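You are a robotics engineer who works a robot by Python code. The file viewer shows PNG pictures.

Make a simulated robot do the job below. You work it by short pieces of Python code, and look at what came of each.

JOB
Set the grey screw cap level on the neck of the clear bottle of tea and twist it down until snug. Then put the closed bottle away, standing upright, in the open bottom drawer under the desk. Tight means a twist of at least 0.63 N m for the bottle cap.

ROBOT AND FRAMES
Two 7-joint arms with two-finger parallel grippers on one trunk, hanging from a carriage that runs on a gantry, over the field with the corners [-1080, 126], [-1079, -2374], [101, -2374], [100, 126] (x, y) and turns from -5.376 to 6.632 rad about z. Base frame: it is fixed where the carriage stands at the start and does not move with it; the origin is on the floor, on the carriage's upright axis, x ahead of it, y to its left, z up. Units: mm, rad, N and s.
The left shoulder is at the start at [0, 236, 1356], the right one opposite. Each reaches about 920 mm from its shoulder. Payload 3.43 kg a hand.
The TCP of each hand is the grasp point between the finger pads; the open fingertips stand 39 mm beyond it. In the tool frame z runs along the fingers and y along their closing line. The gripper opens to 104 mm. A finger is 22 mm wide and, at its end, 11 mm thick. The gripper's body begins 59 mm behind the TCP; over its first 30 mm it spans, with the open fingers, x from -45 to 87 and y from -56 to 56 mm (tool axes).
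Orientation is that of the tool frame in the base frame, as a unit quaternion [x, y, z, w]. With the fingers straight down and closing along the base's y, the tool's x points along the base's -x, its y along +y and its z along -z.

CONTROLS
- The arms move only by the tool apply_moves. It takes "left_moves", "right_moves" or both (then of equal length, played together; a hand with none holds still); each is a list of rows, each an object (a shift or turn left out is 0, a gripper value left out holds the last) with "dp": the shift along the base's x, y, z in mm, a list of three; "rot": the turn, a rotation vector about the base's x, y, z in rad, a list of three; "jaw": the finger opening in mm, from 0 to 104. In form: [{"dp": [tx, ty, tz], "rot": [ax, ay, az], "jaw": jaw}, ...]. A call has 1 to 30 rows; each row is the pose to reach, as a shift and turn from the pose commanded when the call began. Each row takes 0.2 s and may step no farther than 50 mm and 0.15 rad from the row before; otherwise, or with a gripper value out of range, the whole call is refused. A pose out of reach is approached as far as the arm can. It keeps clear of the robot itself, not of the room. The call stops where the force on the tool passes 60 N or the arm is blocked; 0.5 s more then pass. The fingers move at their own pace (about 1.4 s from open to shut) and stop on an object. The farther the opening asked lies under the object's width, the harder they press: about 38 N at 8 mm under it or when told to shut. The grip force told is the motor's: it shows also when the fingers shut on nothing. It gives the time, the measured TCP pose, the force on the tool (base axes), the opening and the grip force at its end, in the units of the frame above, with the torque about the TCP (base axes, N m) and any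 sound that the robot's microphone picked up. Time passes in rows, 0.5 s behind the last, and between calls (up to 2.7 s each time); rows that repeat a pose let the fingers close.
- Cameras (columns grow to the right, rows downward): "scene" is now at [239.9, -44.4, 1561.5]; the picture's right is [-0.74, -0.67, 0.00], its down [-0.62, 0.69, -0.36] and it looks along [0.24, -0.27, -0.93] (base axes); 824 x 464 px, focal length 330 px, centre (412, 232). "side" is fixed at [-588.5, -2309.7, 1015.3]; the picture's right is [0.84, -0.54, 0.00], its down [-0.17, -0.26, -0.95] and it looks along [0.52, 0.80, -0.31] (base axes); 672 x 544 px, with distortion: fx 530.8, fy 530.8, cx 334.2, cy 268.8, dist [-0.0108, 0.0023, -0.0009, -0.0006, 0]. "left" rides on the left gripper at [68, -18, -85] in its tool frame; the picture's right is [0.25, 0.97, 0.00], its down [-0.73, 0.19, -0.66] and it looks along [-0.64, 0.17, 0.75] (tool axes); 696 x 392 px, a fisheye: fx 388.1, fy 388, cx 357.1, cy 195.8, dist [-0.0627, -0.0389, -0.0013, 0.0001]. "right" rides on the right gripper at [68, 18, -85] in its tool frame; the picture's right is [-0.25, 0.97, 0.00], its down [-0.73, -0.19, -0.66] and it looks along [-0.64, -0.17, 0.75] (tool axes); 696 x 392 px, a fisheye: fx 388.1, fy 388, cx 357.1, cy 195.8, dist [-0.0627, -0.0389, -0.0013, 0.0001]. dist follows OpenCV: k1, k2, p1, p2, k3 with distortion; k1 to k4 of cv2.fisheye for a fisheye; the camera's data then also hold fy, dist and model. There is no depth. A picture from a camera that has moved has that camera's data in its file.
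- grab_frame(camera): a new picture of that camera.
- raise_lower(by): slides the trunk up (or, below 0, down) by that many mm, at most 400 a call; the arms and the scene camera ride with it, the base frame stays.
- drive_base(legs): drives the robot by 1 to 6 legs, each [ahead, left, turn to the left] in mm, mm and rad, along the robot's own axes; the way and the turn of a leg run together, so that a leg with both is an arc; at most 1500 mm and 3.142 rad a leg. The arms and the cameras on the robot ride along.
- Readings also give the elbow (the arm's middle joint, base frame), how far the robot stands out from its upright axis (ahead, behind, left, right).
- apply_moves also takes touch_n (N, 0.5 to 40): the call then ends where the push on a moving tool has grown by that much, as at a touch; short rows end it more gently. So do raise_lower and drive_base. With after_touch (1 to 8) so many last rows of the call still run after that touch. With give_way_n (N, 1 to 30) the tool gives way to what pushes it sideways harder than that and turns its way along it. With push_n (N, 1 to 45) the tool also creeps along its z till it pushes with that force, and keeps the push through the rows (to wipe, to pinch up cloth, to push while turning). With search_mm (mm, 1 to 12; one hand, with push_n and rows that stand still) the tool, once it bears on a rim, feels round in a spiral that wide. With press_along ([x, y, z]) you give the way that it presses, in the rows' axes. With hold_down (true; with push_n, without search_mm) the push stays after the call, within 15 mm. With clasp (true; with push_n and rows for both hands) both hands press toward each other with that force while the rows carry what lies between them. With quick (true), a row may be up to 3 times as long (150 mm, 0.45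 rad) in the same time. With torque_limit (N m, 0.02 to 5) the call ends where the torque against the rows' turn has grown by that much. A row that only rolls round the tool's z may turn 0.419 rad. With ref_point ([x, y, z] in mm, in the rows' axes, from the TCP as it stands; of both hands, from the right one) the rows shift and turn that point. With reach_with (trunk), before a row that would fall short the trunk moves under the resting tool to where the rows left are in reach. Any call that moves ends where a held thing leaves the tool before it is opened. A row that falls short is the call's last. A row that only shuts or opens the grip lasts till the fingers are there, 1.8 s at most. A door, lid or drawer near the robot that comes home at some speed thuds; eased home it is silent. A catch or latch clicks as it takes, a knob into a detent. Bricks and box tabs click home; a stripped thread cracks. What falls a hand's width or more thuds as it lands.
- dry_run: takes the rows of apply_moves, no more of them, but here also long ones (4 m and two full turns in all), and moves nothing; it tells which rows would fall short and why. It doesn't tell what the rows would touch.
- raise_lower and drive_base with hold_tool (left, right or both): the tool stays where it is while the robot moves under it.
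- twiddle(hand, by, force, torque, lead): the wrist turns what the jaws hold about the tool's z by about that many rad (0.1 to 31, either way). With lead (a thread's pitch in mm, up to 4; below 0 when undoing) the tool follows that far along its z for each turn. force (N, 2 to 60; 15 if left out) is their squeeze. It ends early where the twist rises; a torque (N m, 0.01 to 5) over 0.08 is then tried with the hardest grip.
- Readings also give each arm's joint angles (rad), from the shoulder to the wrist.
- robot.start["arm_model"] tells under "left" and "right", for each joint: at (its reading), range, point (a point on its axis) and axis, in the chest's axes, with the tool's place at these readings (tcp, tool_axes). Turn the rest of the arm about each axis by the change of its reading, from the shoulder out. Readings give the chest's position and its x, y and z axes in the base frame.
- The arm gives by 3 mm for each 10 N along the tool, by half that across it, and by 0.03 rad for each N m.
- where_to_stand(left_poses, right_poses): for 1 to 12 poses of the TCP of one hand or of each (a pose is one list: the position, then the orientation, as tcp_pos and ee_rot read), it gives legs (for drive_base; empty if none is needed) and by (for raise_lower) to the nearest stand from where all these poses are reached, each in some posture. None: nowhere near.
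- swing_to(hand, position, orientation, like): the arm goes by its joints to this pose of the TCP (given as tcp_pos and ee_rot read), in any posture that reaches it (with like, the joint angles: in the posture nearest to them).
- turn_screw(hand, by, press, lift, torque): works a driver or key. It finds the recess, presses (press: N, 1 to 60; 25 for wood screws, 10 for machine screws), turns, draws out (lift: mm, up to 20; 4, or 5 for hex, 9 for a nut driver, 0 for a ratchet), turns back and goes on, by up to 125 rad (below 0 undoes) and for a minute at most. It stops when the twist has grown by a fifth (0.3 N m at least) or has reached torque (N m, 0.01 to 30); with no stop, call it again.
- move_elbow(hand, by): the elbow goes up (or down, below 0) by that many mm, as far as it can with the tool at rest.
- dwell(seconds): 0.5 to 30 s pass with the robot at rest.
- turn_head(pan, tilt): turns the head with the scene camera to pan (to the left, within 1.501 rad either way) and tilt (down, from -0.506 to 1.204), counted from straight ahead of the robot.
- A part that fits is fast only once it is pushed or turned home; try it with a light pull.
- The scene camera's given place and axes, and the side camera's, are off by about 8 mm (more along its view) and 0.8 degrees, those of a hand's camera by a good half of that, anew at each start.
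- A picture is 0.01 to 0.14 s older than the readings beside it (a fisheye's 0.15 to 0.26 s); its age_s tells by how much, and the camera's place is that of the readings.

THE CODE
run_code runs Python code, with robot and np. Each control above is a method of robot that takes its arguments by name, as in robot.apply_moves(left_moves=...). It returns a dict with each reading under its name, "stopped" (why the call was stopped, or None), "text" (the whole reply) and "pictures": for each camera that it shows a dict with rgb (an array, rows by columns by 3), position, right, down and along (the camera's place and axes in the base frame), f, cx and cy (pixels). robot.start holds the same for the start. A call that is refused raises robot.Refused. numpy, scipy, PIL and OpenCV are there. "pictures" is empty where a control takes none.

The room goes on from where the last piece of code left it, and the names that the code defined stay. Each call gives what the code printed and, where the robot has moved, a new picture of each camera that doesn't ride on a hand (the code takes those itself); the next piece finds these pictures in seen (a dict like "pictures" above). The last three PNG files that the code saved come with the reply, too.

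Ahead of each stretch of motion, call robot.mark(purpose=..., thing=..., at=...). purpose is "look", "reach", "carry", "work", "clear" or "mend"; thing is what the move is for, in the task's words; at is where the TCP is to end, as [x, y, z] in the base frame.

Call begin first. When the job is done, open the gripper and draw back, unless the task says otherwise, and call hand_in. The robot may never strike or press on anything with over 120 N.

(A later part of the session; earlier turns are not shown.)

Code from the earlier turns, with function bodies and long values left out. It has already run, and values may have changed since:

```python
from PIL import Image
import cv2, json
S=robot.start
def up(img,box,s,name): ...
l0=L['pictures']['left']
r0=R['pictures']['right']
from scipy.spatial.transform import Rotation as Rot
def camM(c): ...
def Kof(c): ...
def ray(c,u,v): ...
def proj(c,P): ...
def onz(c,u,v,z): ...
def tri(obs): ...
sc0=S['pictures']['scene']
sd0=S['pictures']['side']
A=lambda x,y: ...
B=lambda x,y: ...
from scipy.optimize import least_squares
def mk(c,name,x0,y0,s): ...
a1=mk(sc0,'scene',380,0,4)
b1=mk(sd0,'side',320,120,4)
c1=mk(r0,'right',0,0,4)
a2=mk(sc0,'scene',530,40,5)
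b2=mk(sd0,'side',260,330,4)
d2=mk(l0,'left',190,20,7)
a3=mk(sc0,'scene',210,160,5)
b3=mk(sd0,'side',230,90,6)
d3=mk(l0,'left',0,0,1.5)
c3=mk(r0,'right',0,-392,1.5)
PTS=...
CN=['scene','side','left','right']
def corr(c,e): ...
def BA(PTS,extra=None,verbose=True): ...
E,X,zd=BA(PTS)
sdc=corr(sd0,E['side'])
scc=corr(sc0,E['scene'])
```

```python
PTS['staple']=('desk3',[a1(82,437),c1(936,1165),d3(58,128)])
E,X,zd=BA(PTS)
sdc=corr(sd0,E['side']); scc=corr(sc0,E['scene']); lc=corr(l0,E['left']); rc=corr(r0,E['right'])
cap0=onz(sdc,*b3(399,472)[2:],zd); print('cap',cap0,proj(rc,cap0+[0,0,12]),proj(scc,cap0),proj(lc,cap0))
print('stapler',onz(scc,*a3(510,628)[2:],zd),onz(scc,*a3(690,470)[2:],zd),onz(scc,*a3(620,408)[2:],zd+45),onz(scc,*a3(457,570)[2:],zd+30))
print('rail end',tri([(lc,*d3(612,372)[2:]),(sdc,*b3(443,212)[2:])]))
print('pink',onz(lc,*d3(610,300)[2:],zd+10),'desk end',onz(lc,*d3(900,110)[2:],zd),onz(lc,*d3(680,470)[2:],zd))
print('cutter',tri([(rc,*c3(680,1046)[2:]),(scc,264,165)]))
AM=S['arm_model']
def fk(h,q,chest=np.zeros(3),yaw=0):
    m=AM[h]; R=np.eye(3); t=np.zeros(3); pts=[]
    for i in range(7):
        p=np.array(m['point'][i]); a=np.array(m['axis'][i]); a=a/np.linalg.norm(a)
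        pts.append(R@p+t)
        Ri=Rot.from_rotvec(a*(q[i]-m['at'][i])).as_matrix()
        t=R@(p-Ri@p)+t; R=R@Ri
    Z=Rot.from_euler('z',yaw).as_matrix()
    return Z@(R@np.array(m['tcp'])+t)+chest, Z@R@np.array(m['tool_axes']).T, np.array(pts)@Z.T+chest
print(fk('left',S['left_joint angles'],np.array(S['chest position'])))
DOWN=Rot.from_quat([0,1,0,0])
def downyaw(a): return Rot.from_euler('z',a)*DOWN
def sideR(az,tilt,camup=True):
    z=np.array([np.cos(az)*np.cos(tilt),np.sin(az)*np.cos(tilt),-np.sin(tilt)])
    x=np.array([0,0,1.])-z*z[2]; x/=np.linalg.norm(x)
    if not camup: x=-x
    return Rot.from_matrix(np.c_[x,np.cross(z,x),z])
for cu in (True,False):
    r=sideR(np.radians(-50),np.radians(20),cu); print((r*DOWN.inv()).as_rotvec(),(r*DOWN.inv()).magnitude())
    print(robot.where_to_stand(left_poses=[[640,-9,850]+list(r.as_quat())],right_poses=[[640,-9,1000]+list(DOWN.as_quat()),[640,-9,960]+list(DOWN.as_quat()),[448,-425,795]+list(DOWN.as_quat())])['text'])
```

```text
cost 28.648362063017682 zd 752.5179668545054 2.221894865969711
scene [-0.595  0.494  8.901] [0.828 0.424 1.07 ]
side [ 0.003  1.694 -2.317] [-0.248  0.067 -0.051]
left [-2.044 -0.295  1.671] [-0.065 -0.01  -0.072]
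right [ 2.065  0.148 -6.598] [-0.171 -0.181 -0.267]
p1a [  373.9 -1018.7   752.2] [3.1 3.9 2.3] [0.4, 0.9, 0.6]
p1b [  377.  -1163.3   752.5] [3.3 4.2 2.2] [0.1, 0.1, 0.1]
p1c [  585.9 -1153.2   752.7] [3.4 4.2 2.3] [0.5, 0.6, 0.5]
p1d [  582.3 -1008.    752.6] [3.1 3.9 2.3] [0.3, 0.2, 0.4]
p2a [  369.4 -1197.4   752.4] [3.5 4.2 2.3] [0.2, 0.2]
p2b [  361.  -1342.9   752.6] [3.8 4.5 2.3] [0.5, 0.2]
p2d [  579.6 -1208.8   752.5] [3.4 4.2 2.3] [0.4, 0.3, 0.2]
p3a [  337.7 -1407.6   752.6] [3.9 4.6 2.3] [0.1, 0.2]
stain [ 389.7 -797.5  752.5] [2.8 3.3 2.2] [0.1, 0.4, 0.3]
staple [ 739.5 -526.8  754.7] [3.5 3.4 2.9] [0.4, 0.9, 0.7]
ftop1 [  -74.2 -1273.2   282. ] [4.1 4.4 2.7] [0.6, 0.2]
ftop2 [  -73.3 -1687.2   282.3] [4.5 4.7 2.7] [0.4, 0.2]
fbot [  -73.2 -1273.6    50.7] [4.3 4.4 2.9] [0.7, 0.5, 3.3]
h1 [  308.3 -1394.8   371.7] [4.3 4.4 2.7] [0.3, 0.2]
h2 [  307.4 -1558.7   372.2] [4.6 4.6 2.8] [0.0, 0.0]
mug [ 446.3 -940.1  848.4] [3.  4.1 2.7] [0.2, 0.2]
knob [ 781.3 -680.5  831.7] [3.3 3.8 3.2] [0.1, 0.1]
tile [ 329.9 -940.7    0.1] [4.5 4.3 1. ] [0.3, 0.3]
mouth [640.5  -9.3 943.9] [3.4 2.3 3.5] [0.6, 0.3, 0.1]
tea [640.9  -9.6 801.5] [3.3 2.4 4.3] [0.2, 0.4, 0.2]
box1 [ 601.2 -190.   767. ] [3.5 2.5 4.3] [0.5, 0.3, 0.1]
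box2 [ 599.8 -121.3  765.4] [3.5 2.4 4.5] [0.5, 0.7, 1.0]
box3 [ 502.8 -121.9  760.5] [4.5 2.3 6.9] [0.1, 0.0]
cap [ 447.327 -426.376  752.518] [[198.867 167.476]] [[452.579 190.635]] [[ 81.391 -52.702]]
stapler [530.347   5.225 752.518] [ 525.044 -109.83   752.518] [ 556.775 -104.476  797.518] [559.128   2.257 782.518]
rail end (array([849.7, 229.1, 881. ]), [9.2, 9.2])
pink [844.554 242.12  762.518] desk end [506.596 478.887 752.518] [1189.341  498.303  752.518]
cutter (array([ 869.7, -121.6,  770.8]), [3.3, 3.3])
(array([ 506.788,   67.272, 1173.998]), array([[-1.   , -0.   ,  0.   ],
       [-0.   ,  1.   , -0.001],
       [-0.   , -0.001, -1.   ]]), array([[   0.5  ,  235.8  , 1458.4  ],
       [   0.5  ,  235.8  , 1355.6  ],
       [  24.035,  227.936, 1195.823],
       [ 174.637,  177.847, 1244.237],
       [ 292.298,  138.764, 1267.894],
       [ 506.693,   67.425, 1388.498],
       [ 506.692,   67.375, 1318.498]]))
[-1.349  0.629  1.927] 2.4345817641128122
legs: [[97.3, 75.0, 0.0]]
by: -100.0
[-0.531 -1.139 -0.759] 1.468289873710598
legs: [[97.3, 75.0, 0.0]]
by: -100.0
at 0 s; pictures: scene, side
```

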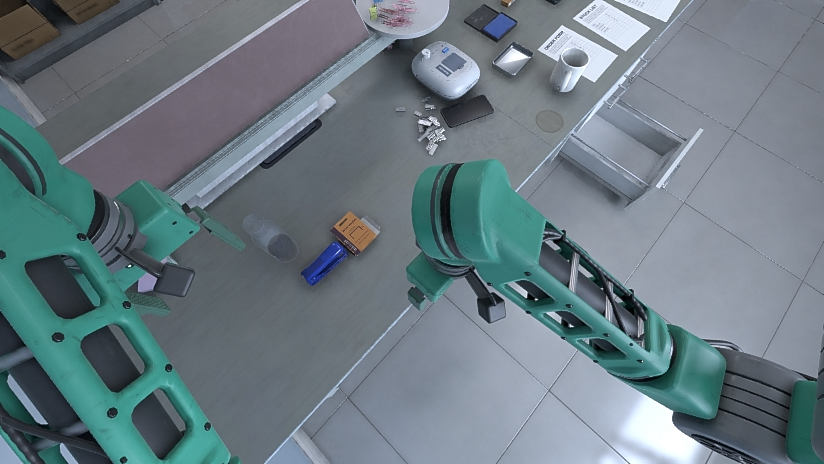

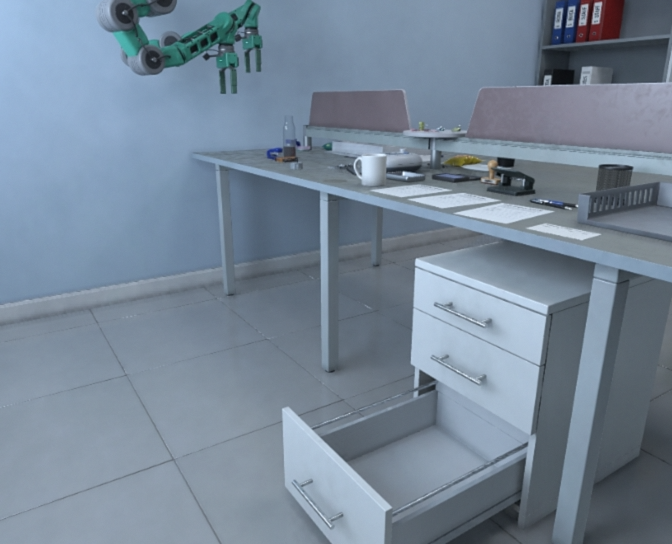

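```python
def ik(h,p,R,q0,chest,yaw=0,w=0.5):
    lo,hi=np.array(AM[h]['range']).T; q0=np.clip(q0,lo+1e-4,hi-1e-4)
    def f(q):
        pp,RR,_=fk(h,q,chest,yaw)
        return np.r_[pp-p,300*(Rot.from_matrix(RR)*R.inv()).as_rotvec(),w*(q-q0)]
    s=least_squares(f,q0,bounds=(lo,hi)); return s.x,np.linalg.norm(s.fun[:6])
from scipy.spatial.transform import Slerp
def follow(h,q,path,chest,yaw=0,show=3):
    for i,(p,R) in enumerate(path):
        q,e=ik(h,np.array(p,float),R,q,np.array(chest,float),yaw,w=3)
        if i%show==0 or i==len(path)-1 or e>2: print(i,np.round(p),q.round(2),round(e,1),'elbow',fk(h,q,np.array(chest,float),yaw)[2][3].round())
    return q
def lin(p0,R0,p1,R1,n):
    sl=Slerp([0,1],Rot.concatenate([R0,R1])); return [(np.array(p0)+(np.array(p1)-np.array(p0))*t,sl(t)) for t in np.arange(1,n+1)/n]
ch=np.array([95,0,1355.6-60])
off=ch-[0,0,1355.6]
for az,cu in ((-50,True),(-50,False),(-70,True),(-70,False)):
    print(az,cu)
    r=sideR(np.radians(az),np.radians(20),cu); g=np.array([640,-9,850]); pre=g-110*r.as_matrix()[:,2]
    follow('left',S['left_joint angles'],lin(S['left_tcp_pos']+off,DOWN,pre,r,18)+lin(pre,r,g,r,3),ch,show=4)
print('right')
follow('right',S['right_joint angles'],lin(S['right_tcp_pos']+off,DOWN,[447,-426,795],DOWN,6)+lin([447,-426,795],DOWN,[640,-9,1020],DOWN,6)+[([640,-9,960],DOWN)],ch)
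```

```text
-50 True
0 [ 601.   68. 1100.] [-0.29  0.13  1.43  0.49  1.94  2.86  2.28] 0.0 elbow [ 271.  184. 1172.]
4 [ 594.   69. 1050.] [-0.16  0.08  1.02  0.99  2.38  2.79  2.84] 0.0 elbow [ 266.  208. 1094.]
6 [ 591.   69. 1025.] [-0.09  0.33  0.28  1.55  2.48  2.86  3.  ] 15.0 elbow [ 269.  219. 1031.]
7 [ 590.   69. 1013.] [-0.04  0.36  0.17  1.59  2.54  2.86  3.  ] 47.4 elbow [ 266.  228. 1024.]
8 [ 588.   69. 1000.] [0.01 0.36 0.13 1.59 2.6  2.86 3.  ] 79.1 elbow [ 261.  237. 1019.]
9 [586.  69. 988.] [0.06 0.32 0.16 1.54 2.67 2.86 3.  ] 109.8 elbow [ 254.  245. 1017.]
10 [585.  69. 975.] [0.11 0.26 0.24 1.46 2.73 2.86 3.  ] 139.5 elbow [ 247.  253. 1016.]
11 [583.  69. 963.] [0.17 0.19 0.34 1.35 2.8  2.86 3.  ] 167.9 elbow [ 238.  260. 1017.]
12 [582.  70. 950.] [0.23 0.11 0.46 1.23 2.86 2.86 3.  ] 194.9 elbow [ 228.  267. 1019.]
13 [580.  70. 938.] [0.27 0.01 0.64 1.09 2.86 2.86 3.  ] 221.5 elbow [ 220.  270. 1028.]
14 [578.  70. 925.] [ 0.32 -0.08  0.79  0.95  2.86  2.86  3.  ] 248.2 elbow [ 210.  273. 1037.]
15 [577.  70. 913.] [ 0.37 -0.17  0.94  0.81  2.86  2.86  3.  ] 274.5 elbow [ 200.  276. 1046.]
16 [575.  70. 900.] [ 0.43 -0.26  1.07  0.69  2.86  2.86  3.  ] 300.3 elbow [ 188.  278. 1056.]
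17 [574.  70. 888.] [ 0.5  -0.37  1.21  0.57  2.86  2.86  3.  ] 325.1 elbow [ 172.  278. 1065.]
18 [596.  44. 875.] [ 0.4  -0.07  0.9   0.59  2.86  2.86  3.  ] 346.4 elbow [ 217.  288. 1052.]
19 [618.  17. 863.] [0.32 0.28 0.4  0.73 2.86 2.86 3.  ] 365.6 elbow [ 263.  291. 1039.]
20 [640.  -9. 850.] [ 0.25  0.68 -0.22  0.95  2.86  2.86  3.  ] 383.4 elbow [ 295.  288. 1042.]
-50 False
0 [ 601.   68. 1100.] [-0.32  0.06  1.41  0.63  1.95  2.76  2.22] 0.0 elbow [ 260.  182. 1156.]
4 [ 594.   69. 1050.] [-0.29 -0.21  1.18  1.19  2.4   2.28  2.42] 0.0 elbow [ 210.  202. 1076.]
8 [ 588.   69. 1000.] [-0.23 -0.43  0.99  1.49  2.82  1.77  2.48] 0.0 elbow [ 145.  224. 1032.]
10 [585.  69. 975.] [-0.23  0.13 -0.21  2.21  2.86  1.76  2.41] 16.8 elbow [139. 226. 971.]
11 [583.  69. 963.] [-0.25  0.1  -0.23  2.23  2.86  1.68  2.43] 38.0 elbow [128. 227. 970.]
12 [582.  70. 950.] [-0.28  0.07 -0.23  2.24  2.86  1.59  2.45] 58.8 elbow [116. 230. 969.]
13 [580.  70. 938.] [-0.32  0.02 -0.23  2.25  2.86  1.48  2.49] 79.1 elbow [102. 234. 968.]
14 [578.  70. 925.] [-0.36 -0.03 -0.23  2.24  2.86  1.33  2.56] 98.4 elbow [ 85. 240. 968.]
15 [577.  70. 913.] [-0.42 -0.1  -0.23  2.23  2.86  1.12  2.67] 116.1 elbow [ 65. 249. 970.]
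16 [575.  70. 900.] [-0.47 -0.18 -0.23  2.19  2.86  0.83  2.83] 131.1 elbow [ 43. 262. 973.]
17 [574.  70. 888.] [-0.5  -0.23 -0.24  2.11  2.86  0.53  3.  ] 142.4 elbow [ 27. 273. 977.]
18 [596.  44. 875.] [-0.51 -0.14 -0.23  2.    2.86  0.52  3.  ] 136.6 elbow [ 55. 258. 971.]
19 [618.  17. 863.] [-0.52 -0.04 -0.23  1.88  2.86  0.5   3.  ] 131.3 elbow [ 83. 243. 968.]
20 [640.  -9. 850.] [-0.53  0.06 -0.23  1.76  2.86  0.49  3.  ] 126.8 elbow [112. 226. 969.]
-70 True
0 [ 602.   69. 1100.] [-0.29  0.15  1.44  0.45  1.93  2.86  2.26] 0.0 elbow [ 273.  183. 1177.]
4 [ 603.   74. 1050.] [-0.16  0.14  1.12  0.75  2.29  2.85  2.67] 0.0 elbow [ 281.  206. 1122.]
7 [ 603.   77. 1013.] [-0.07  0.35  0.35  1.36  2.54  2.86  3.  ] 2.3 elbow [ 283.  222. 1045.]
8 [ 603.   78. 1000.] [-0.03  0.38  0.27  1.36  2.6   2.86  3.  ] 28.4 elbow [ 283.  230. 1040.]
9 [604.  79. 988.] [0.01 0.4  0.22 1.34 2.65 2.86 3.  ] 53.9 elbow [ 282.  239. 1037.]
10 [604.  80. 975.] [0.06 0.4  0.2  1.3  2.71 2.86 3.  ] 78.5 elbow [ 281.  246. 1035.]
11 [604.  81. 963.] [0.1  0.39 0.21 1.24 2.77 2.86 3.  ] 102.4 elbow [ 279.  254. 1034.]
12 [604.  83. 950.] [0.14 0.38 0.23 1.16 2.82 2.86 3.  ] 125.3 elbow [ 277.  262. 1035.]
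13 [604.  84. 938.] [0.18 0.35 0.3  1.05 2.86 2.86 3.  ] 147.4 elbow [ 275.  268. 1038.]
14 [604.  85. 925.] [0.21 0.31 0.42 0.91 2.86 2.86 3.  ] 169.9 elbow [ 275.  274. 1045.]
15 [604.  86. 913.] [0.24 0.28 0.51 0.78 2.86 2.86 3.  ] 192.9 elbow [ 275.  280. 1052.]
16 [605.  87. 900.] [0.27 0.26 0.58 0.65 2.86 2.86 3.  ] 216.0 elbow [ 275.  286. 1059.]
17 [605.  88. 888.] [0.31 0.26 0.63 0.53 2.86 2.86 3.  ] 239.1 elbow [ 276.  293. 1066.]
18 [616.  56. 875.] [0.25 0.52 0.17 0.73 2.86 2.86 3.  ] 258.0 elbow [ 300.  287. 1054.]
19 [628.  23. 863.] [ 0.19  0.74 -0.22  0.89  2.86  2.86  3.  ] 276.8 elbow [ 313.  279. 1055.]
20 [640.  -9. 850.] [ 0.15  0.77 -0.23  0.85  2.86  2.86  3.  ] 296.6 elbow [ 321.  270. 1060.]
-70 False
0 [ 602.   69. 1100.] [-0.31  0.07  1.41  0.62  1.97  2.76  2.2 ] 0.0 elbow [ 262.  183. 1156.]
4 [ 603.   74. 1050.] [-0.24 -0.17  1.18  1.13  2.49  2.29  2.32] 0.0 elbow [ 220.  205. 1081.]
8 [ 603.   78. 1000.] [-0.14  0.15  0.11  1.92  2.86  2.06  2.19] 1.4 elbow [195. 222. 989.]
9 [604.  79. 988.] [-0.14  0.3  -0.22  2.1   2.86  2.06  2.14] 24.1 elbow [192. 222. 983.]
10 [604.  80. 975.] [-0.15  0.29 -0.23  2.11  2.86  2.05  2.08] 48.4 elbow [189. 222. 982.]
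11 [604.  81. 963.] [-0.15  0.29 -0.23  2.11  2.86  2.04  2.02] 72.7 elbow [186. 222. 981.]
12 [604.  83. 950.] [-0.15  0.28 -0.23  2.1   2.86  2.05  1.95] 96.9 elbow [185. 222. 981.]
13 [604.  84. 938.] [-0.14  0.28 -0.23  2.09  2.86  2.07  1.87] 120.8 elbow [185. 223. 981.]
14 [604.  85. 925.] [-0.12  0.29 -0.23  2.07  2.86  2.12  1.75] 144.3 elbow [189. 224. 982.]
15 [604.  86. 913.] [-0.08  0.32 -0.23  2.03  2.86  2.23  1.57] 166.7 elbow [197. 228. 984.]
16 [605.  87. 900.] [ 0.03  0.37 -0.23  1.92  2.86  2.48  1.2 ] 186.3 elbow [215. 240. 991.]
17 [605.  88. 888.] [ 0.21  0.42 -0.23  1.69  2.86  2.84  0.59] 197.1 elbow [227. 263. 997.]
18 [616.  56. 875.] [-0.    0.42 -0.23  1.81  2.86  2.5   1.08] 215.1 elbow [229. 236. 996.]
19 [628.  23. 863.] [-0.41  0.21 -0.23  1.99  2.86  1.54  2.11] 220.2 elbow [157. 209. 975.]
20 [640.  -9. 850.] [-0.6   0.16 -0.45  1.84  2.86  0.42  2.97] 213.6 elbow [107. 228. 970.]
right
0 [ 392. -207.  980.] [-0.1  -1.02  1.3   1.74  1.99  2.71  2.09] 0.0 elbow [  37. -242. 1066.]
3 [ 425. -338.  869.] [ 0.3  -0.74  1.01  1.54  2.31  2.28  2.01] 0.0 elbow [  67. -227. 1030.]
6 [ 479. -356.  832.] [ 0.3  -0.49  0.91  1.32  2.39  2.16  2.08] 0.0 elbow [ 119. -243. 1020.]
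9 [ 576. -148.  945.] [-0.18 -0.15  1.02  1.06  2.15  2.51  2.33] 0.0 elbow [ 216. -214. 1060.]
12 [640  -9 960] [-0.39  0.37  0.71  0.78  2.25  2.37  2.65] 0.0 elbow [ 297. -152. 1102.]
at 0 s; pictures: none, as the robot has not moved
```

```python
rng=np.random.default_rng(0)
def sols(h,p,R,chest,yaw=0,n=14):
    lo,hi=np.array(AM[h]['range']).T; out=[]
    for k in range(n):
        q0=np.r_[0,0,0.8,1.2,rng.uniform(lo[4:],hi[4:])]
        q,e=ik(h,np.array(p,float),R,q0,chest,yaw,w=0.5)
        if e<1 and not any(np.abs(q[4:]-o[4:]).max()<0.6 for o in out): out.append(q)
    return out
for az in (-10,-30,-50,-70,-90):
  for tilt in (15,35):
    for cu in (True,False):
        r=sideR(np.radians(az),np.radians(tilt),cu)
        print(az,tilt,cu,[q.round(2).tolist() for q in sols('left',[640,-9,850],r,ch,n=8)])
```

```text
-10 15 True [[-0.55, -0.14, 0.22, 1.4, -0.99, -0.47, -1.84], [-0.55, -0.51, 1.58, 0.03, 0.99, 0.47, 2.05], [-0.55, -0.31, 0.6, 1.14, 1.8, 0.45, 1.19], [-0.55, -0.54, 1.33, 0.43, -1.64, -0.43, -1.17]]
-10 15 False [[-0.55, -0.37, 0.74, 1.03, 1.73, 0.44, -1.87], [-0.55, -0.53, 1.52, 0.15, 1.07, 0.45, -1.17], [-0.55, -0.12, 0.18, 1.42, -0.98, -0.47, 1.29]]
-10 35 True [[-0.52, -0.51, 1.32, 0.6, -0.4, -0.64, -2.28], [-0.52, -0.5, 1.27, 0.65, 2.42, 0.66, 0.51]]
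-10 35 False [[-0.52, -0.45, 1.1, 0.83, -0.32, -0.71, 0.82], [-0.52, -0.19, 0.48, 1.33, 2.49, 0.85, -2.83]]
-30 15 True [[-0.37, -0.19, 0.29, 1.38, 0.8, -0.26, 2.45], [-0.37, -0.58, 1.53, 0.19, 2.47, -0.26, 0.75], [-0.37, -0.18, 0.26, 1.4, -2.48, 0.26, -0.82], [-0.37, -0.5, 1.03, 0.8, -1.75, 0.17, -1.52]]
-30 15 False [[-0.37, -0.44, 0.86, 0.96, -2.03, 0.19, 1.9], [-0.37, -0.34, 0.59, 1.17, 0.95, -0.22, -0.87], [-0.37, -0.57, 1.27, 0.54, 1.99, -0.19, -1.94], [-0.37, -0.57, 1.31, 0.5, -1.17, 0.19, 1.03]]
-30 35 True [[-0.38, -0.51, 1.19, 0.77, 0.39, -0.6, 3.0]]
-30 35 False [[-0.38, -0.38, 0.87, 1.06, 0.39, -0.7, -0.08]]
-50 15 True [[-0.21, -0.12, 0.32, 1.25, 1.49, -0.78, 1.93], [-0.21, -0.25, 0.64, 1.02, -1.99, 0.76, -1.7]]
-50 15 False [[-0.21, -0.33, 0.85, 0.84, 1.61, -0.75, -1.38], [-0.21, -0.33, 0.84, 0.85, -1.93, 0.75, 1.37]]
-50 35 True [[-0.25, -0.36, 1.05, 0.8, 0.99, -0.91, 2.4], [-0.25, -0.31, 0.89, 0.94, -2.67, 0.94, -1.19]]
-50 35 False [[-0.25, -0.17, 0.57, 1.2, 0.95, -1.01, -0.61]]
-70 15 True [[-0.11, -0.03, 0.62, 0.78, -2.11, 1.28, -2.03], [-0.11, -0.02, 0.59, 0.79, 1.74, -1.28, 1.83]]
-70 15 False [[-0.11, 0.06, 0.36, 0.99, 1.72, -1.29, -1.26], [-0.11, -0.09, 0.84, 0.54, -2.08, 1.26, 1.05]]
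-70 35 True [[-0.16, -0.02, 0.59, 0.98, 1.28, -1.35, 2.25], [-0.16, -0.06, 0.71, 0.88, -2.61, 1.33, -1.67]]
-70 35 False [[-0.16, -0.05, 0.67, 0.92, 1.28, -1.34, -0.91], [-0.16, -0.07, 0.72, 0.87, -2.6, 1.33, 1.47]]
-90 15 True [[-0.07, 0.44, 0.17, 0.7, -2.34, 1.73, -2.34], [-0.07, 0.36, 0.46, 0.42, 1.86, -1.71, 1.79]]
-90 15 False [[-0.07, 0.42, 0.23, 0.65, -2.34, 1.73, 0.8], [-0.07, 0.39, 0.33, 0.56, 1.86, -1.72, -1.31]]
-90 35 True [[-0.13, 0.2, 0.74, 0.47, 1.47, -1.64, 2.0], [-0.13, 0.2, 0.73, 0.48, -2.66, 1.65, -2.13]]
-90 35 False [[-0.13, 0.21, 0.65, 0.57, 1.47, -1.67, -1.11], [-0.13, 0.24, 0.55, 0.68, -2.68, 1.69, 1.04]]
at 0 s; pictures: none, as the robot has not moved
```

```python
ch=np.array([95,0,1255.6]); off=ch-[0,0,1355.6]
RL=sideR(np.radians(-68),np.radians(8)); gL=np.array([640,-9,835]); zL=RL.as_matrix()[:,2]
preL=gL-115*zL+[0,0,15]
q0=np.array(S['left_joint angles'])
qg,e=ik('left',gL,RL,np.array([-0.11,-0.02,0.59,0.79,1.74,-1.28,1.83]),ch); print(qg,e)
qp,e=ik('left',preL,RL,qg,ch); print(preL,qp,e)
for t in np.linspace(0,1,11):
    p,R_,pts=fk('left',q0+(qp-q0)*t,ch); print(round(t,1),p.round(),(p+39*R_[:,2]).round(),R_[:,2].round(2),'wrist',pts[5].round(),'elbow',pts[3].round())
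q=follow('right',S['right_joint angles'],lin(S['right_tcp_pos']+off,DOWN,[447,-426,795],downyaw(2.4),12)+lin([447,-426,795],downyaw(2.4),[640,-9,1020],downyaw(5.3),12)+[([640,-9,960],downyaw(5.3))],ch)
```

```text
[-0.103 -0.057  0.593  0.841  1.866 -1.258  1.774] 0.00020339581453664016
[597.339  96.588 866.005] [ 0.136 -0.289  0.718  1.046  1.912 -1.563  1.969] 0.0008060976178405196
0.0 [ 601.   67. 1074.] [ 601.   67. 1035.] [ 0. -0. -1.] wrist [ 601.   68. 1288.] elbow [ 269.  178. 1144.]
0.1 [ 652.  154. 1046.] [ 658.  166. 1010.] [ 0.18  0.3  -0.94] wrist [ 614.   89. 1247.] elbow [ 269.  187. 1124.]
0.2 [ 703.  224. 1041.] [ 718.  244. 1011.] [ 0.38  0.52 -0.77] wrist [ 621.  113. 1206.] elbow [ 267.  196. 1103.]
0.3 [ 751.  268. 1049.] [ 774.  292. 1029.] [ 0.59  0.61 -0.53] wrist [ 625.  137. 1164.] elbow [ 261.  205. 1083.]
0.4 [ 790.  283. 1061.] [ 820.  305. 1050.] [ 0.78  0.56 -0.29] wrist [ 623.  162. 1122.] elbow [ 253.  214. 1063.]
0.5 [ 814.  271. 1065.] [ 850.  286. 1063.] [ 0.92  0.39 -0.07] wrist [ 617.  187. 1081.] elbow [ 242.  222. 1044.]
0.6 [ 818.  237. 1056.] [ 857.  242. 1059.] [0.99 0.12 0.07] wrist [ 606.  212. 1041.] elbow [ 228.  230. 1026.]
0.7 [ 798.  193. 1030.] [ 836.  185. 1035.] [ 0.97 -0.2   0.13] wrist [ 590.  235. 1002.] elbow [ 211.  236. 1009.]
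0.8 [753. 148. 986.] [786. 128. 990.] [ 0.86 -0.51  0.1 ] wrist [570. 257. 964.] elbow [193. 240. 994.]
0.9 [684. 113. 930.] [710.  83. 930.] [ 0.65 -0.76  0.  ] wrist [546. 276. 929.] elbow [172. 243. 981.]
1.0 [597.  97. 866.] [612.  61. 861.] [ 0.37 -0.92 -0.14] wrist [518. 294. 896.] elbow [150. 243. 969.]
0 [ 386. -185.  961.] [-0.17 -1.11  1.43  1.71  1.95  2.75  1.92] 0.0 elbow [  37. -246. 1042.]
3 [ 403. -251.  916.] [ 0.05 -1.09  1.4   1.61  2.18  2.47  1.33] 0.0 elbow [  36. -233. 1038.]
6 [ 419. -316.  871.] [ 0.24 -1.02  1.41  1.41  2.33  2.26  0.68] 0.0 elbow [  55. -226. 1036.]
9 [ 436. -382.  825.] [ 0.41 -0.86  1.4   1.16  2.43  2.09  0.02] 0.0 elbow [  88. -233. 1030.]
12 [ 463. -391.  814.] [ 0.4  -0.74  1.42  0.98  2.46  2.03 -0.58] 0.0 elbow [ 114. -244. 1034.]
15 [ 511. -287.  870.] [ 0.12 -0.71  1.58  0.87  2.39  2.16 -1.1 ] 0.0 elbow [ 137. -241. 1058.]
18 [ 560. -183.  926.] [-0.11 -0.46  1.66  0.61  2.31  2.28 -1.67] 0.0 elbow [ 187. -225. 1087.]
21 [608. -78. 982.] [-0.3   0.01  1.56  0.27  2.28  2.34 -2.24] 0.0 elbow [ 251. -188. 1132.]
24 [640  -9 960] [-0.39  0.33  1.27  0.15  2.38  2.18 -2.53] 0.0 elbow [ 292. -154. 1144.]
at 0 s; pictures: none, as the robot has not moved
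```

```python
last={}
def keep(r,keys=('tcp_pos','ee_rot','contact_force','ft_torque','width','grasp_force','joint angles','elbow'),hands=('left','right')):
    last.update({k:v for k,v in r.items() if k!='pictures'})
    print(r['text']); return r
robot.mark(purpose='reach',thing='clear bottle of tea',at=[640,-9,835])
r=keep(robot.swing_to(hand='left',position=(preL-off).tolist(),orientation=RL.as_quat().tolist(),like=qp.tolist()))
if r['stopped'] is None and np.linalg.norm(np.array(r['left_tcp_pos'])-(preL-off))<10:
    l1=robot.grab_frame(camera='left')['pictures']['left']
    Image.fromarray(l1['rgb']).resize((1044,588),Image.BICUBIC).save('a.png')
```

```text
t: 9.6
left_tcp_pos: [503.4, 96.0, 966.1]
left_ee_rot: [0.627, -0.424, 0.543, 0.365]
left_contact_force: [-0.3, 0.1, 0.4]
left_ft_torque: [0.01, 0.03, 0.0]
left_width: 103.9
left_grasp_force: 0.0
left_joint angles: [0.134, -0.435, 1.14, 0.665, 1.93, -1.546, 1.854]
left_elbow: [64.7, 243.7, 1108.5]
right_tcp_pos: [285.5, -163.0, 1076.4]
right_ee_rot: [0.0, 1.0, 0.0, -0.001]
right_contact_force: [0.5, 0.0, -0.1]
right_ft_torque: [-0.06, 0.0, 0.0]
right_width: 103.9
right_grasp_force: 0.0
right_joint angles: [-0.25, -1.131, 1.492, 1.702, 1.841, 2.868, 2.091]
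right_elbow: [-50.2, -250.2, 1143.9]
trunk travel left (down, up): [-369.0, 271.0]
robot x, y, heading: [0.9, -0.9, 0.001]
stands out: [576.0, 222.0, 353.0, 340.0]
chest position: [0.1, -0.6, 1353.9]
chest axes: [[1.0, 0.0, 0.0001], [0.0, 1.0, 0.0], [-0.0001, 0.0, 1.0]]
head pan, tilt: [-0.84, 1.201]
at 10 s; pictures: scene, side, a.png
```

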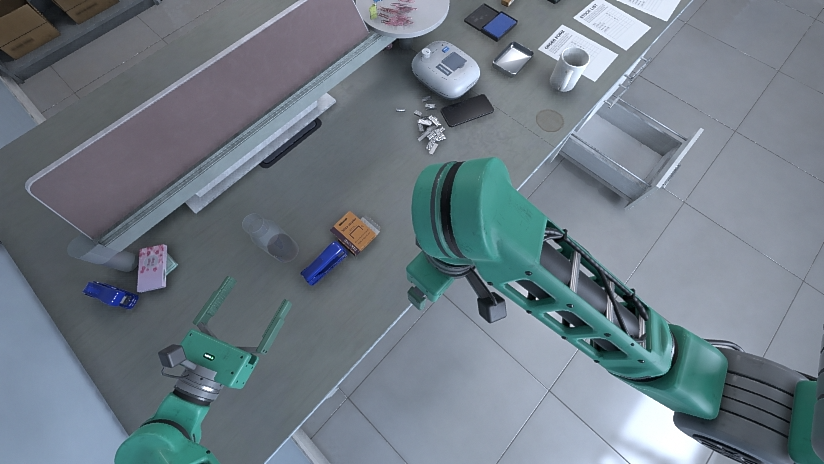

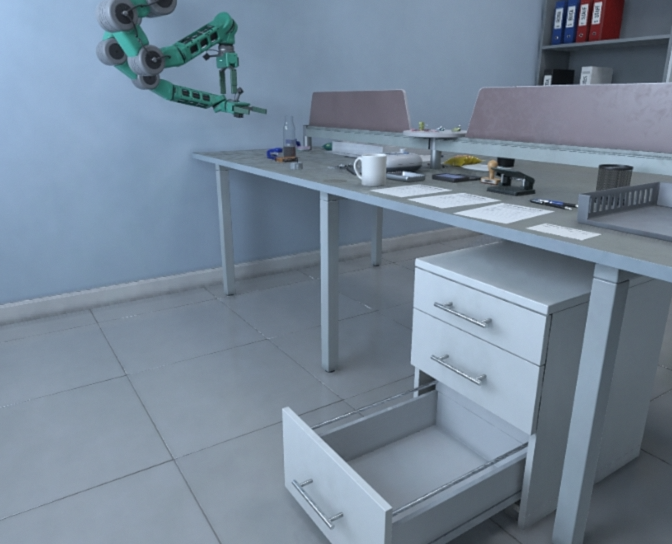

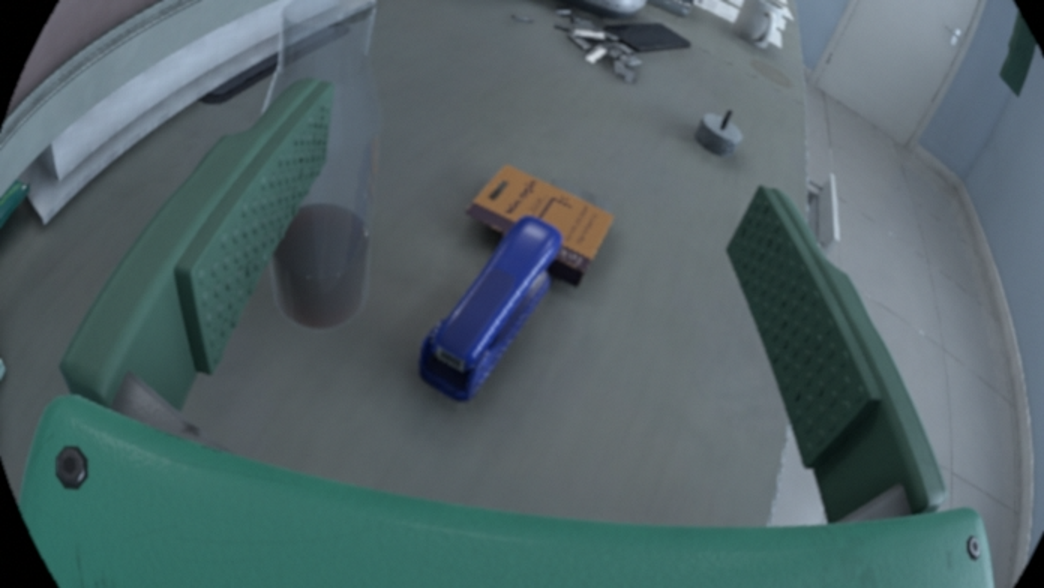

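```python
def avg(cam,n=6):
    fs=[robot.grab_frame(camera=cam)['pictures'][cam] for _ in range(n)]
    c=dict(fs[-1]); c['rgb']=np.mean([f['rgb'].astype(float) for f in fs],0).round().astype(np.uint8); return c
l1=avg('left',3)
def circ(c,r,n=60):
    t=np.linspace(0,2*np.pi,n,endpoint=False); return np.array(c)+np.c_[r*np.cos(t),r*np.sin(t),0*t]
def over(c,box,s,name,sets=(),gain=False):
    x0,y0,x1,y1=box; a=c['rgb'][y0:y1,x0:x1]
    if gain:
        lo,hi=np.percentile(a,[1,99]); a=np.clip((a.astype(float)-lo)/(hi-lo)*255,0,255).astype(np.uint8)
    im=np.array(Image.fromarray(a).resize((int((x1-x0)*s),int((y1-y0)*s)),Image.BICUBIC))
    for k,P in enumerate(sets):
        for u,v in proj(c,P):
            cv2.circle(im,(int(round((u-x0+.5)*s-.5)),int(round((v-y0+.5)*s-.5))),1,[(255,0,0),(255,255,0),(0,255,255),(255,0,255)][k%4],-1)
    Image.fromarray(im).save(name)
l1c=corr(l1,E['left'])
over(l1c,(445,60,515,115),14,'a.png')
over(l1c,(150,0,290,230),5,'b.png',[circ([640.5,-9.3,zd],28.5),circ([640.5,-9.3,801.5],28),circ([640.5,-9.3,890],28.5),circ([640.5,-9.3,944],20.5)])
print(tri([(l1c,719/1.5,134/1.5),(sdc,*b3(399,454)[2:])]))
```

```text
(array([ 449.5, -424.3,  764.5]), [0.8, 0.8])
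at 10 s; pictures: a.png, b.png
```

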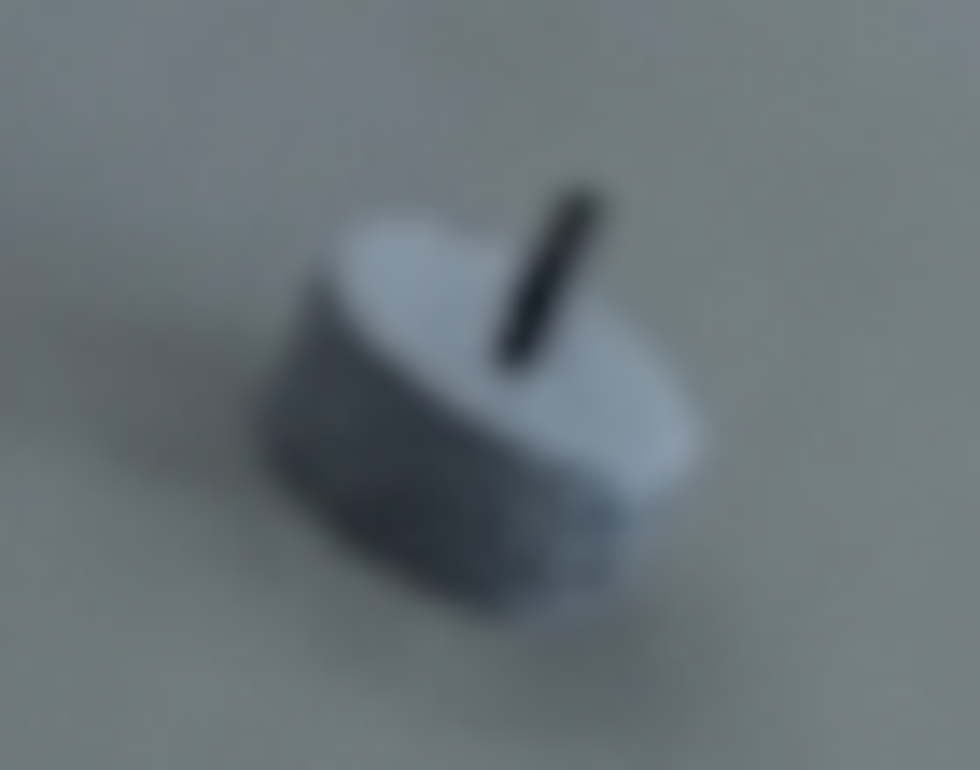

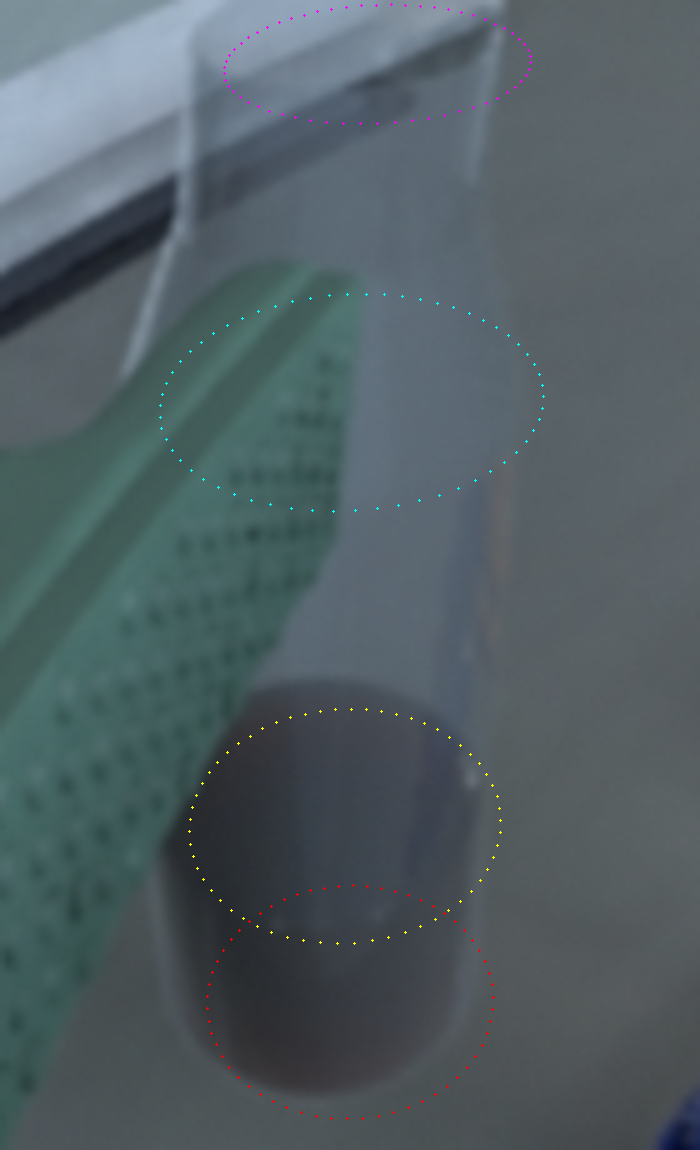

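```python
r=robot.drive_base(legs=[[94,0,0]]); print(r['stopped'],r['robot x, y, heading'],r['left_tcp_pos'])
if r['stopped'] is None:
    l2=avg('left',2); sc1=robot.grab_frame(camera='scene')['pictures']['scene']
    r=keep(robot.raise_lower(by=-100))
    l3=avg('left',3); r1=avg('right',3)
    over(l2,(0,0,696,392),2,'a.png'); over(l3,(0,0,696,392),2,'b.png'); over(r1,(0,0,696,392),2,'c.png')
```

```text
None [95.3, 2.5, -0.001] [597.4, 96.0, 965.5]
t: 12.8
left_tcp_pos: [596.8, 97.3, 866.1]
left_ee_rot: [0.627, -0.423, 0.544, 0.364]
left_contact_force: [-0.2, -0.5, 0.3]
left_ft_torque: [0.01, 0.02, 0.03]
left_width: 103.9
left_grasp_force: 0.1
left_joint angles: [0.134, -0.429, 1.119, 0.684, 1.93, -1.546, 1.855]
left_elbow: [156.4, 247.2, 1008.8]
right_tcp_pos: [381.1, -163.3, 976.5]
right_ee_rot: [0.0, 1.0, 0.0, -0.001]
right_contact_force: [0.0, -0.4, 0.1]
right_ft_torque: [0.02, 0.0, -0.01]
right_width: 103.9
right_grasp_force: 0.1
right_joint angles: [-0.248, -1.115, 1.47, 1.709, 1.836, 2.873, 2.084]
right_elbow: [42.4, -247.2, 1047.5]
trunk travel left (down, up): [-267.0, 373.0]
robot x, y, heading: [95.7, 2.5, -0.001]
stands out: [576.0, 221.0, 353.0, 339.0]
chest position: [94.8, 0.3, 1256.2]
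chest axes: [[1.0, 0.0, 0.0], [0.0, 1.0, 0.0], [0.0, 0.0, 1.0]]
head pan, tilt: [-0.84, 1.201]
at 13 s; pictures: scene, side, a.png, b.png, c.png
```

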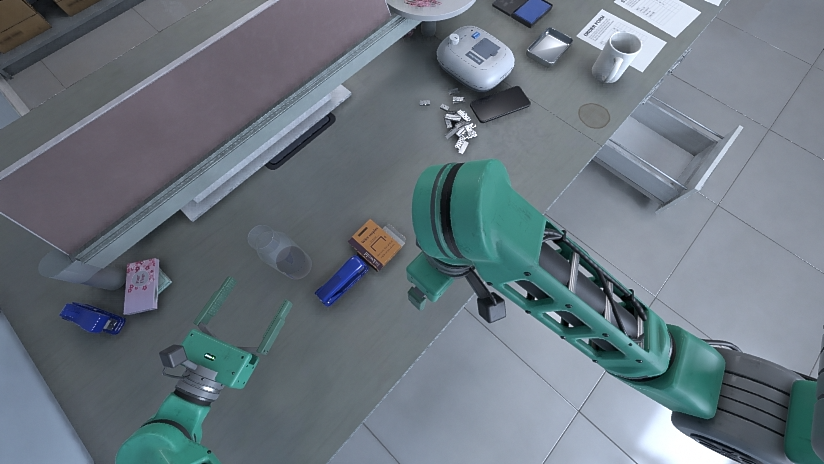

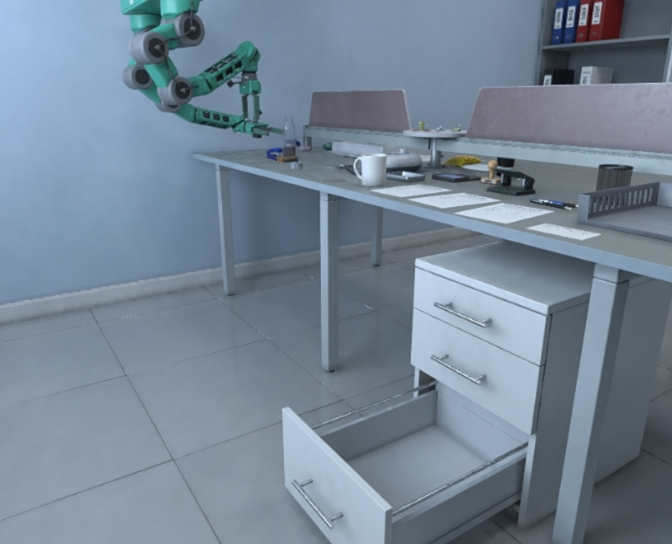

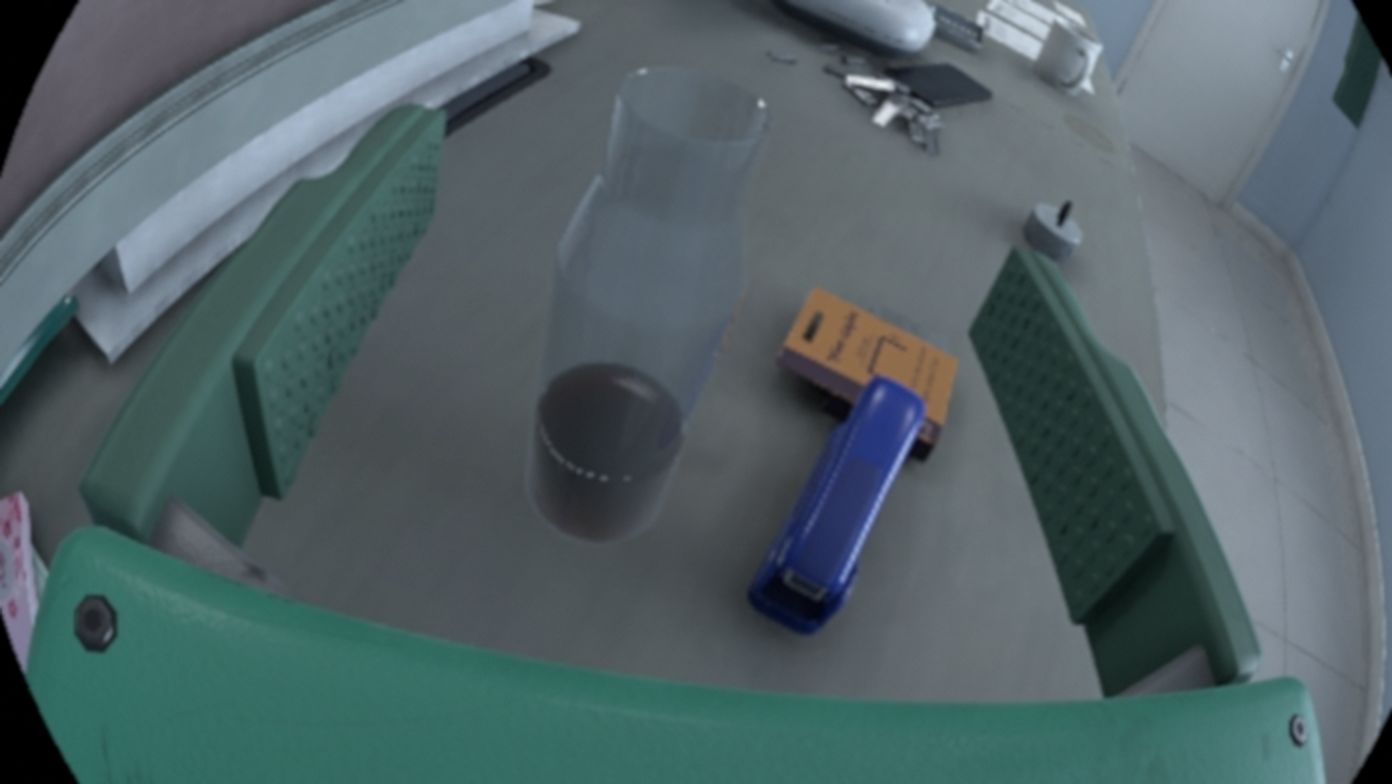

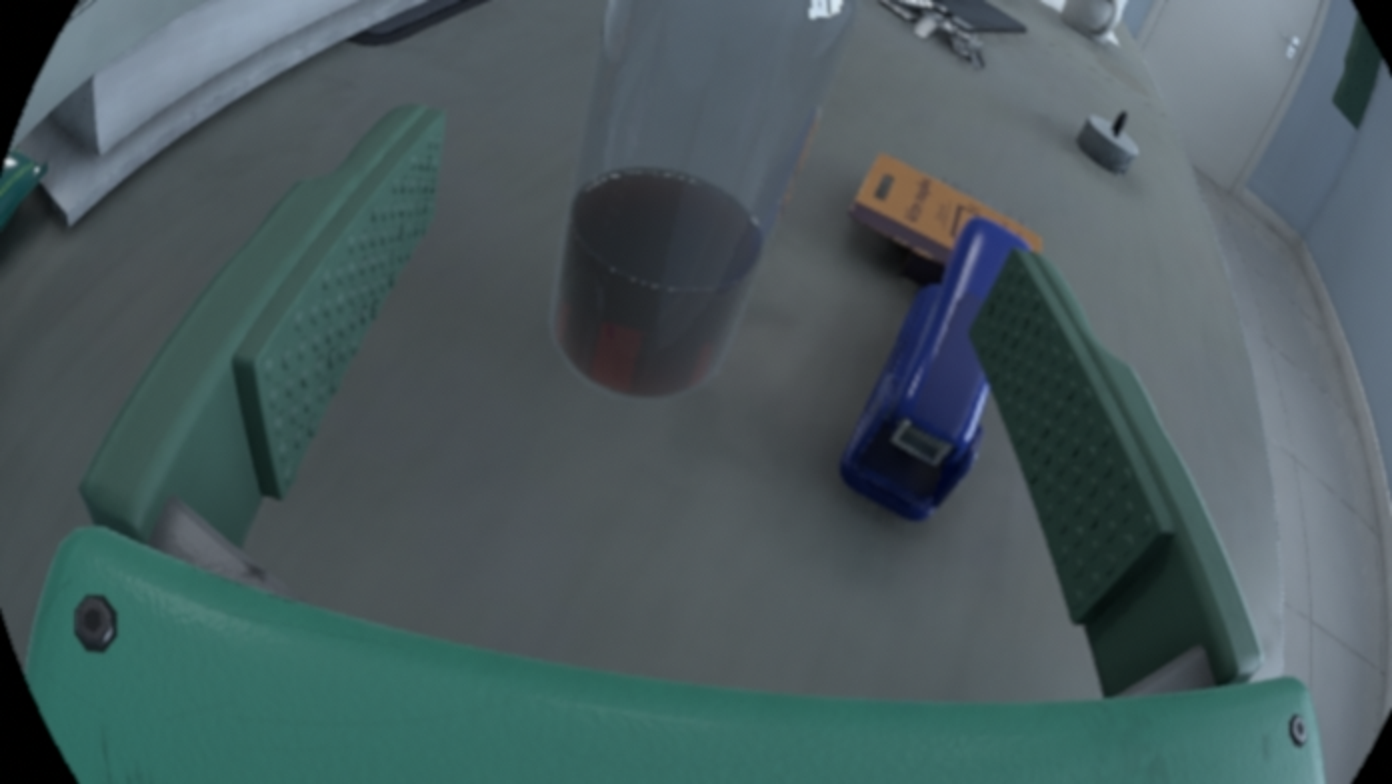

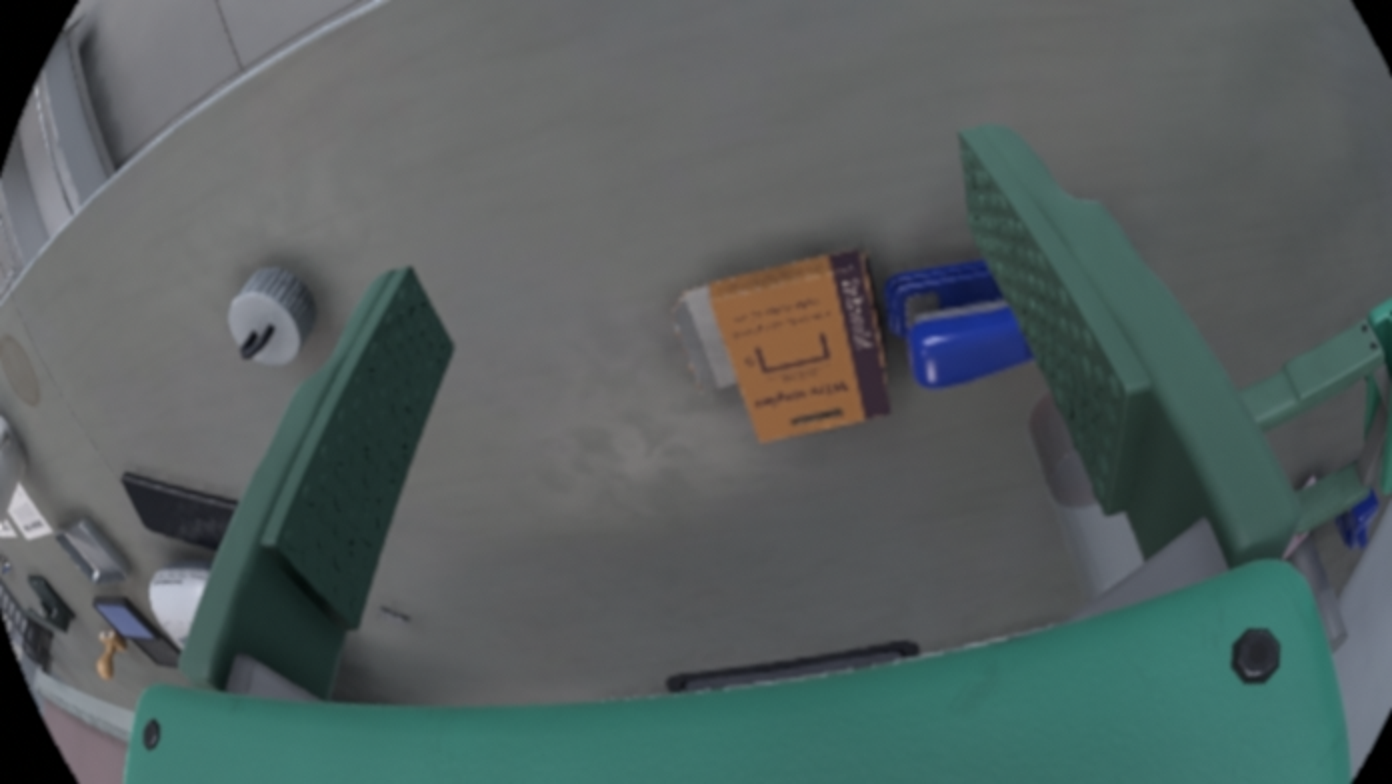

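```python
sc2=seen['scene']
over(l2,(250,20,400,280),5,'a.png',gain=True)
over(sc2,(235,205,415,315),7,'b.png',gain=True)
def tiles(items,name,s=8,hw=16,cols=4):
    ims=[]
    for c,u,v in items:
        a=c['rgb'][v-hw:v+hw,u-hw:u+hw].astype(float); lo,hi=np.percentile(a,[1,99]); a=np.clip((a-lo)/(hi-lo)*255,0,255).astype(np.uint8)
        im=np.array(Image.fromarray(a).resize((2*hw*s,2*hw*s),Image.BICUBIC)); im[0]=255; im[:,0]=255; ims.append(im)
    while len(ims)%cols: ims.append(0*ims[0])
    Image.fromarray(np.vstack([np.hstack(ims[i:i+cols]) for i in range(0,len(ims),cols)])).save(name)
TI=[(l3,216,58),(l3,216,106),(l3,124,181),(l3,140,247),(l3,509,126),(l2,485,166),(l3,582,267),(l3,538,310),
    (r1,204,135),(r1,226,173),(r1,138,272),(r1,178,312),(r1,482,67),(r1,485,116),(r1,565,195),(r1,556,255)]
tiles(TI,'c.png',s=10,hw=15)
```

```text
at 13 s; pictures: a.png, b.png, c.png
```

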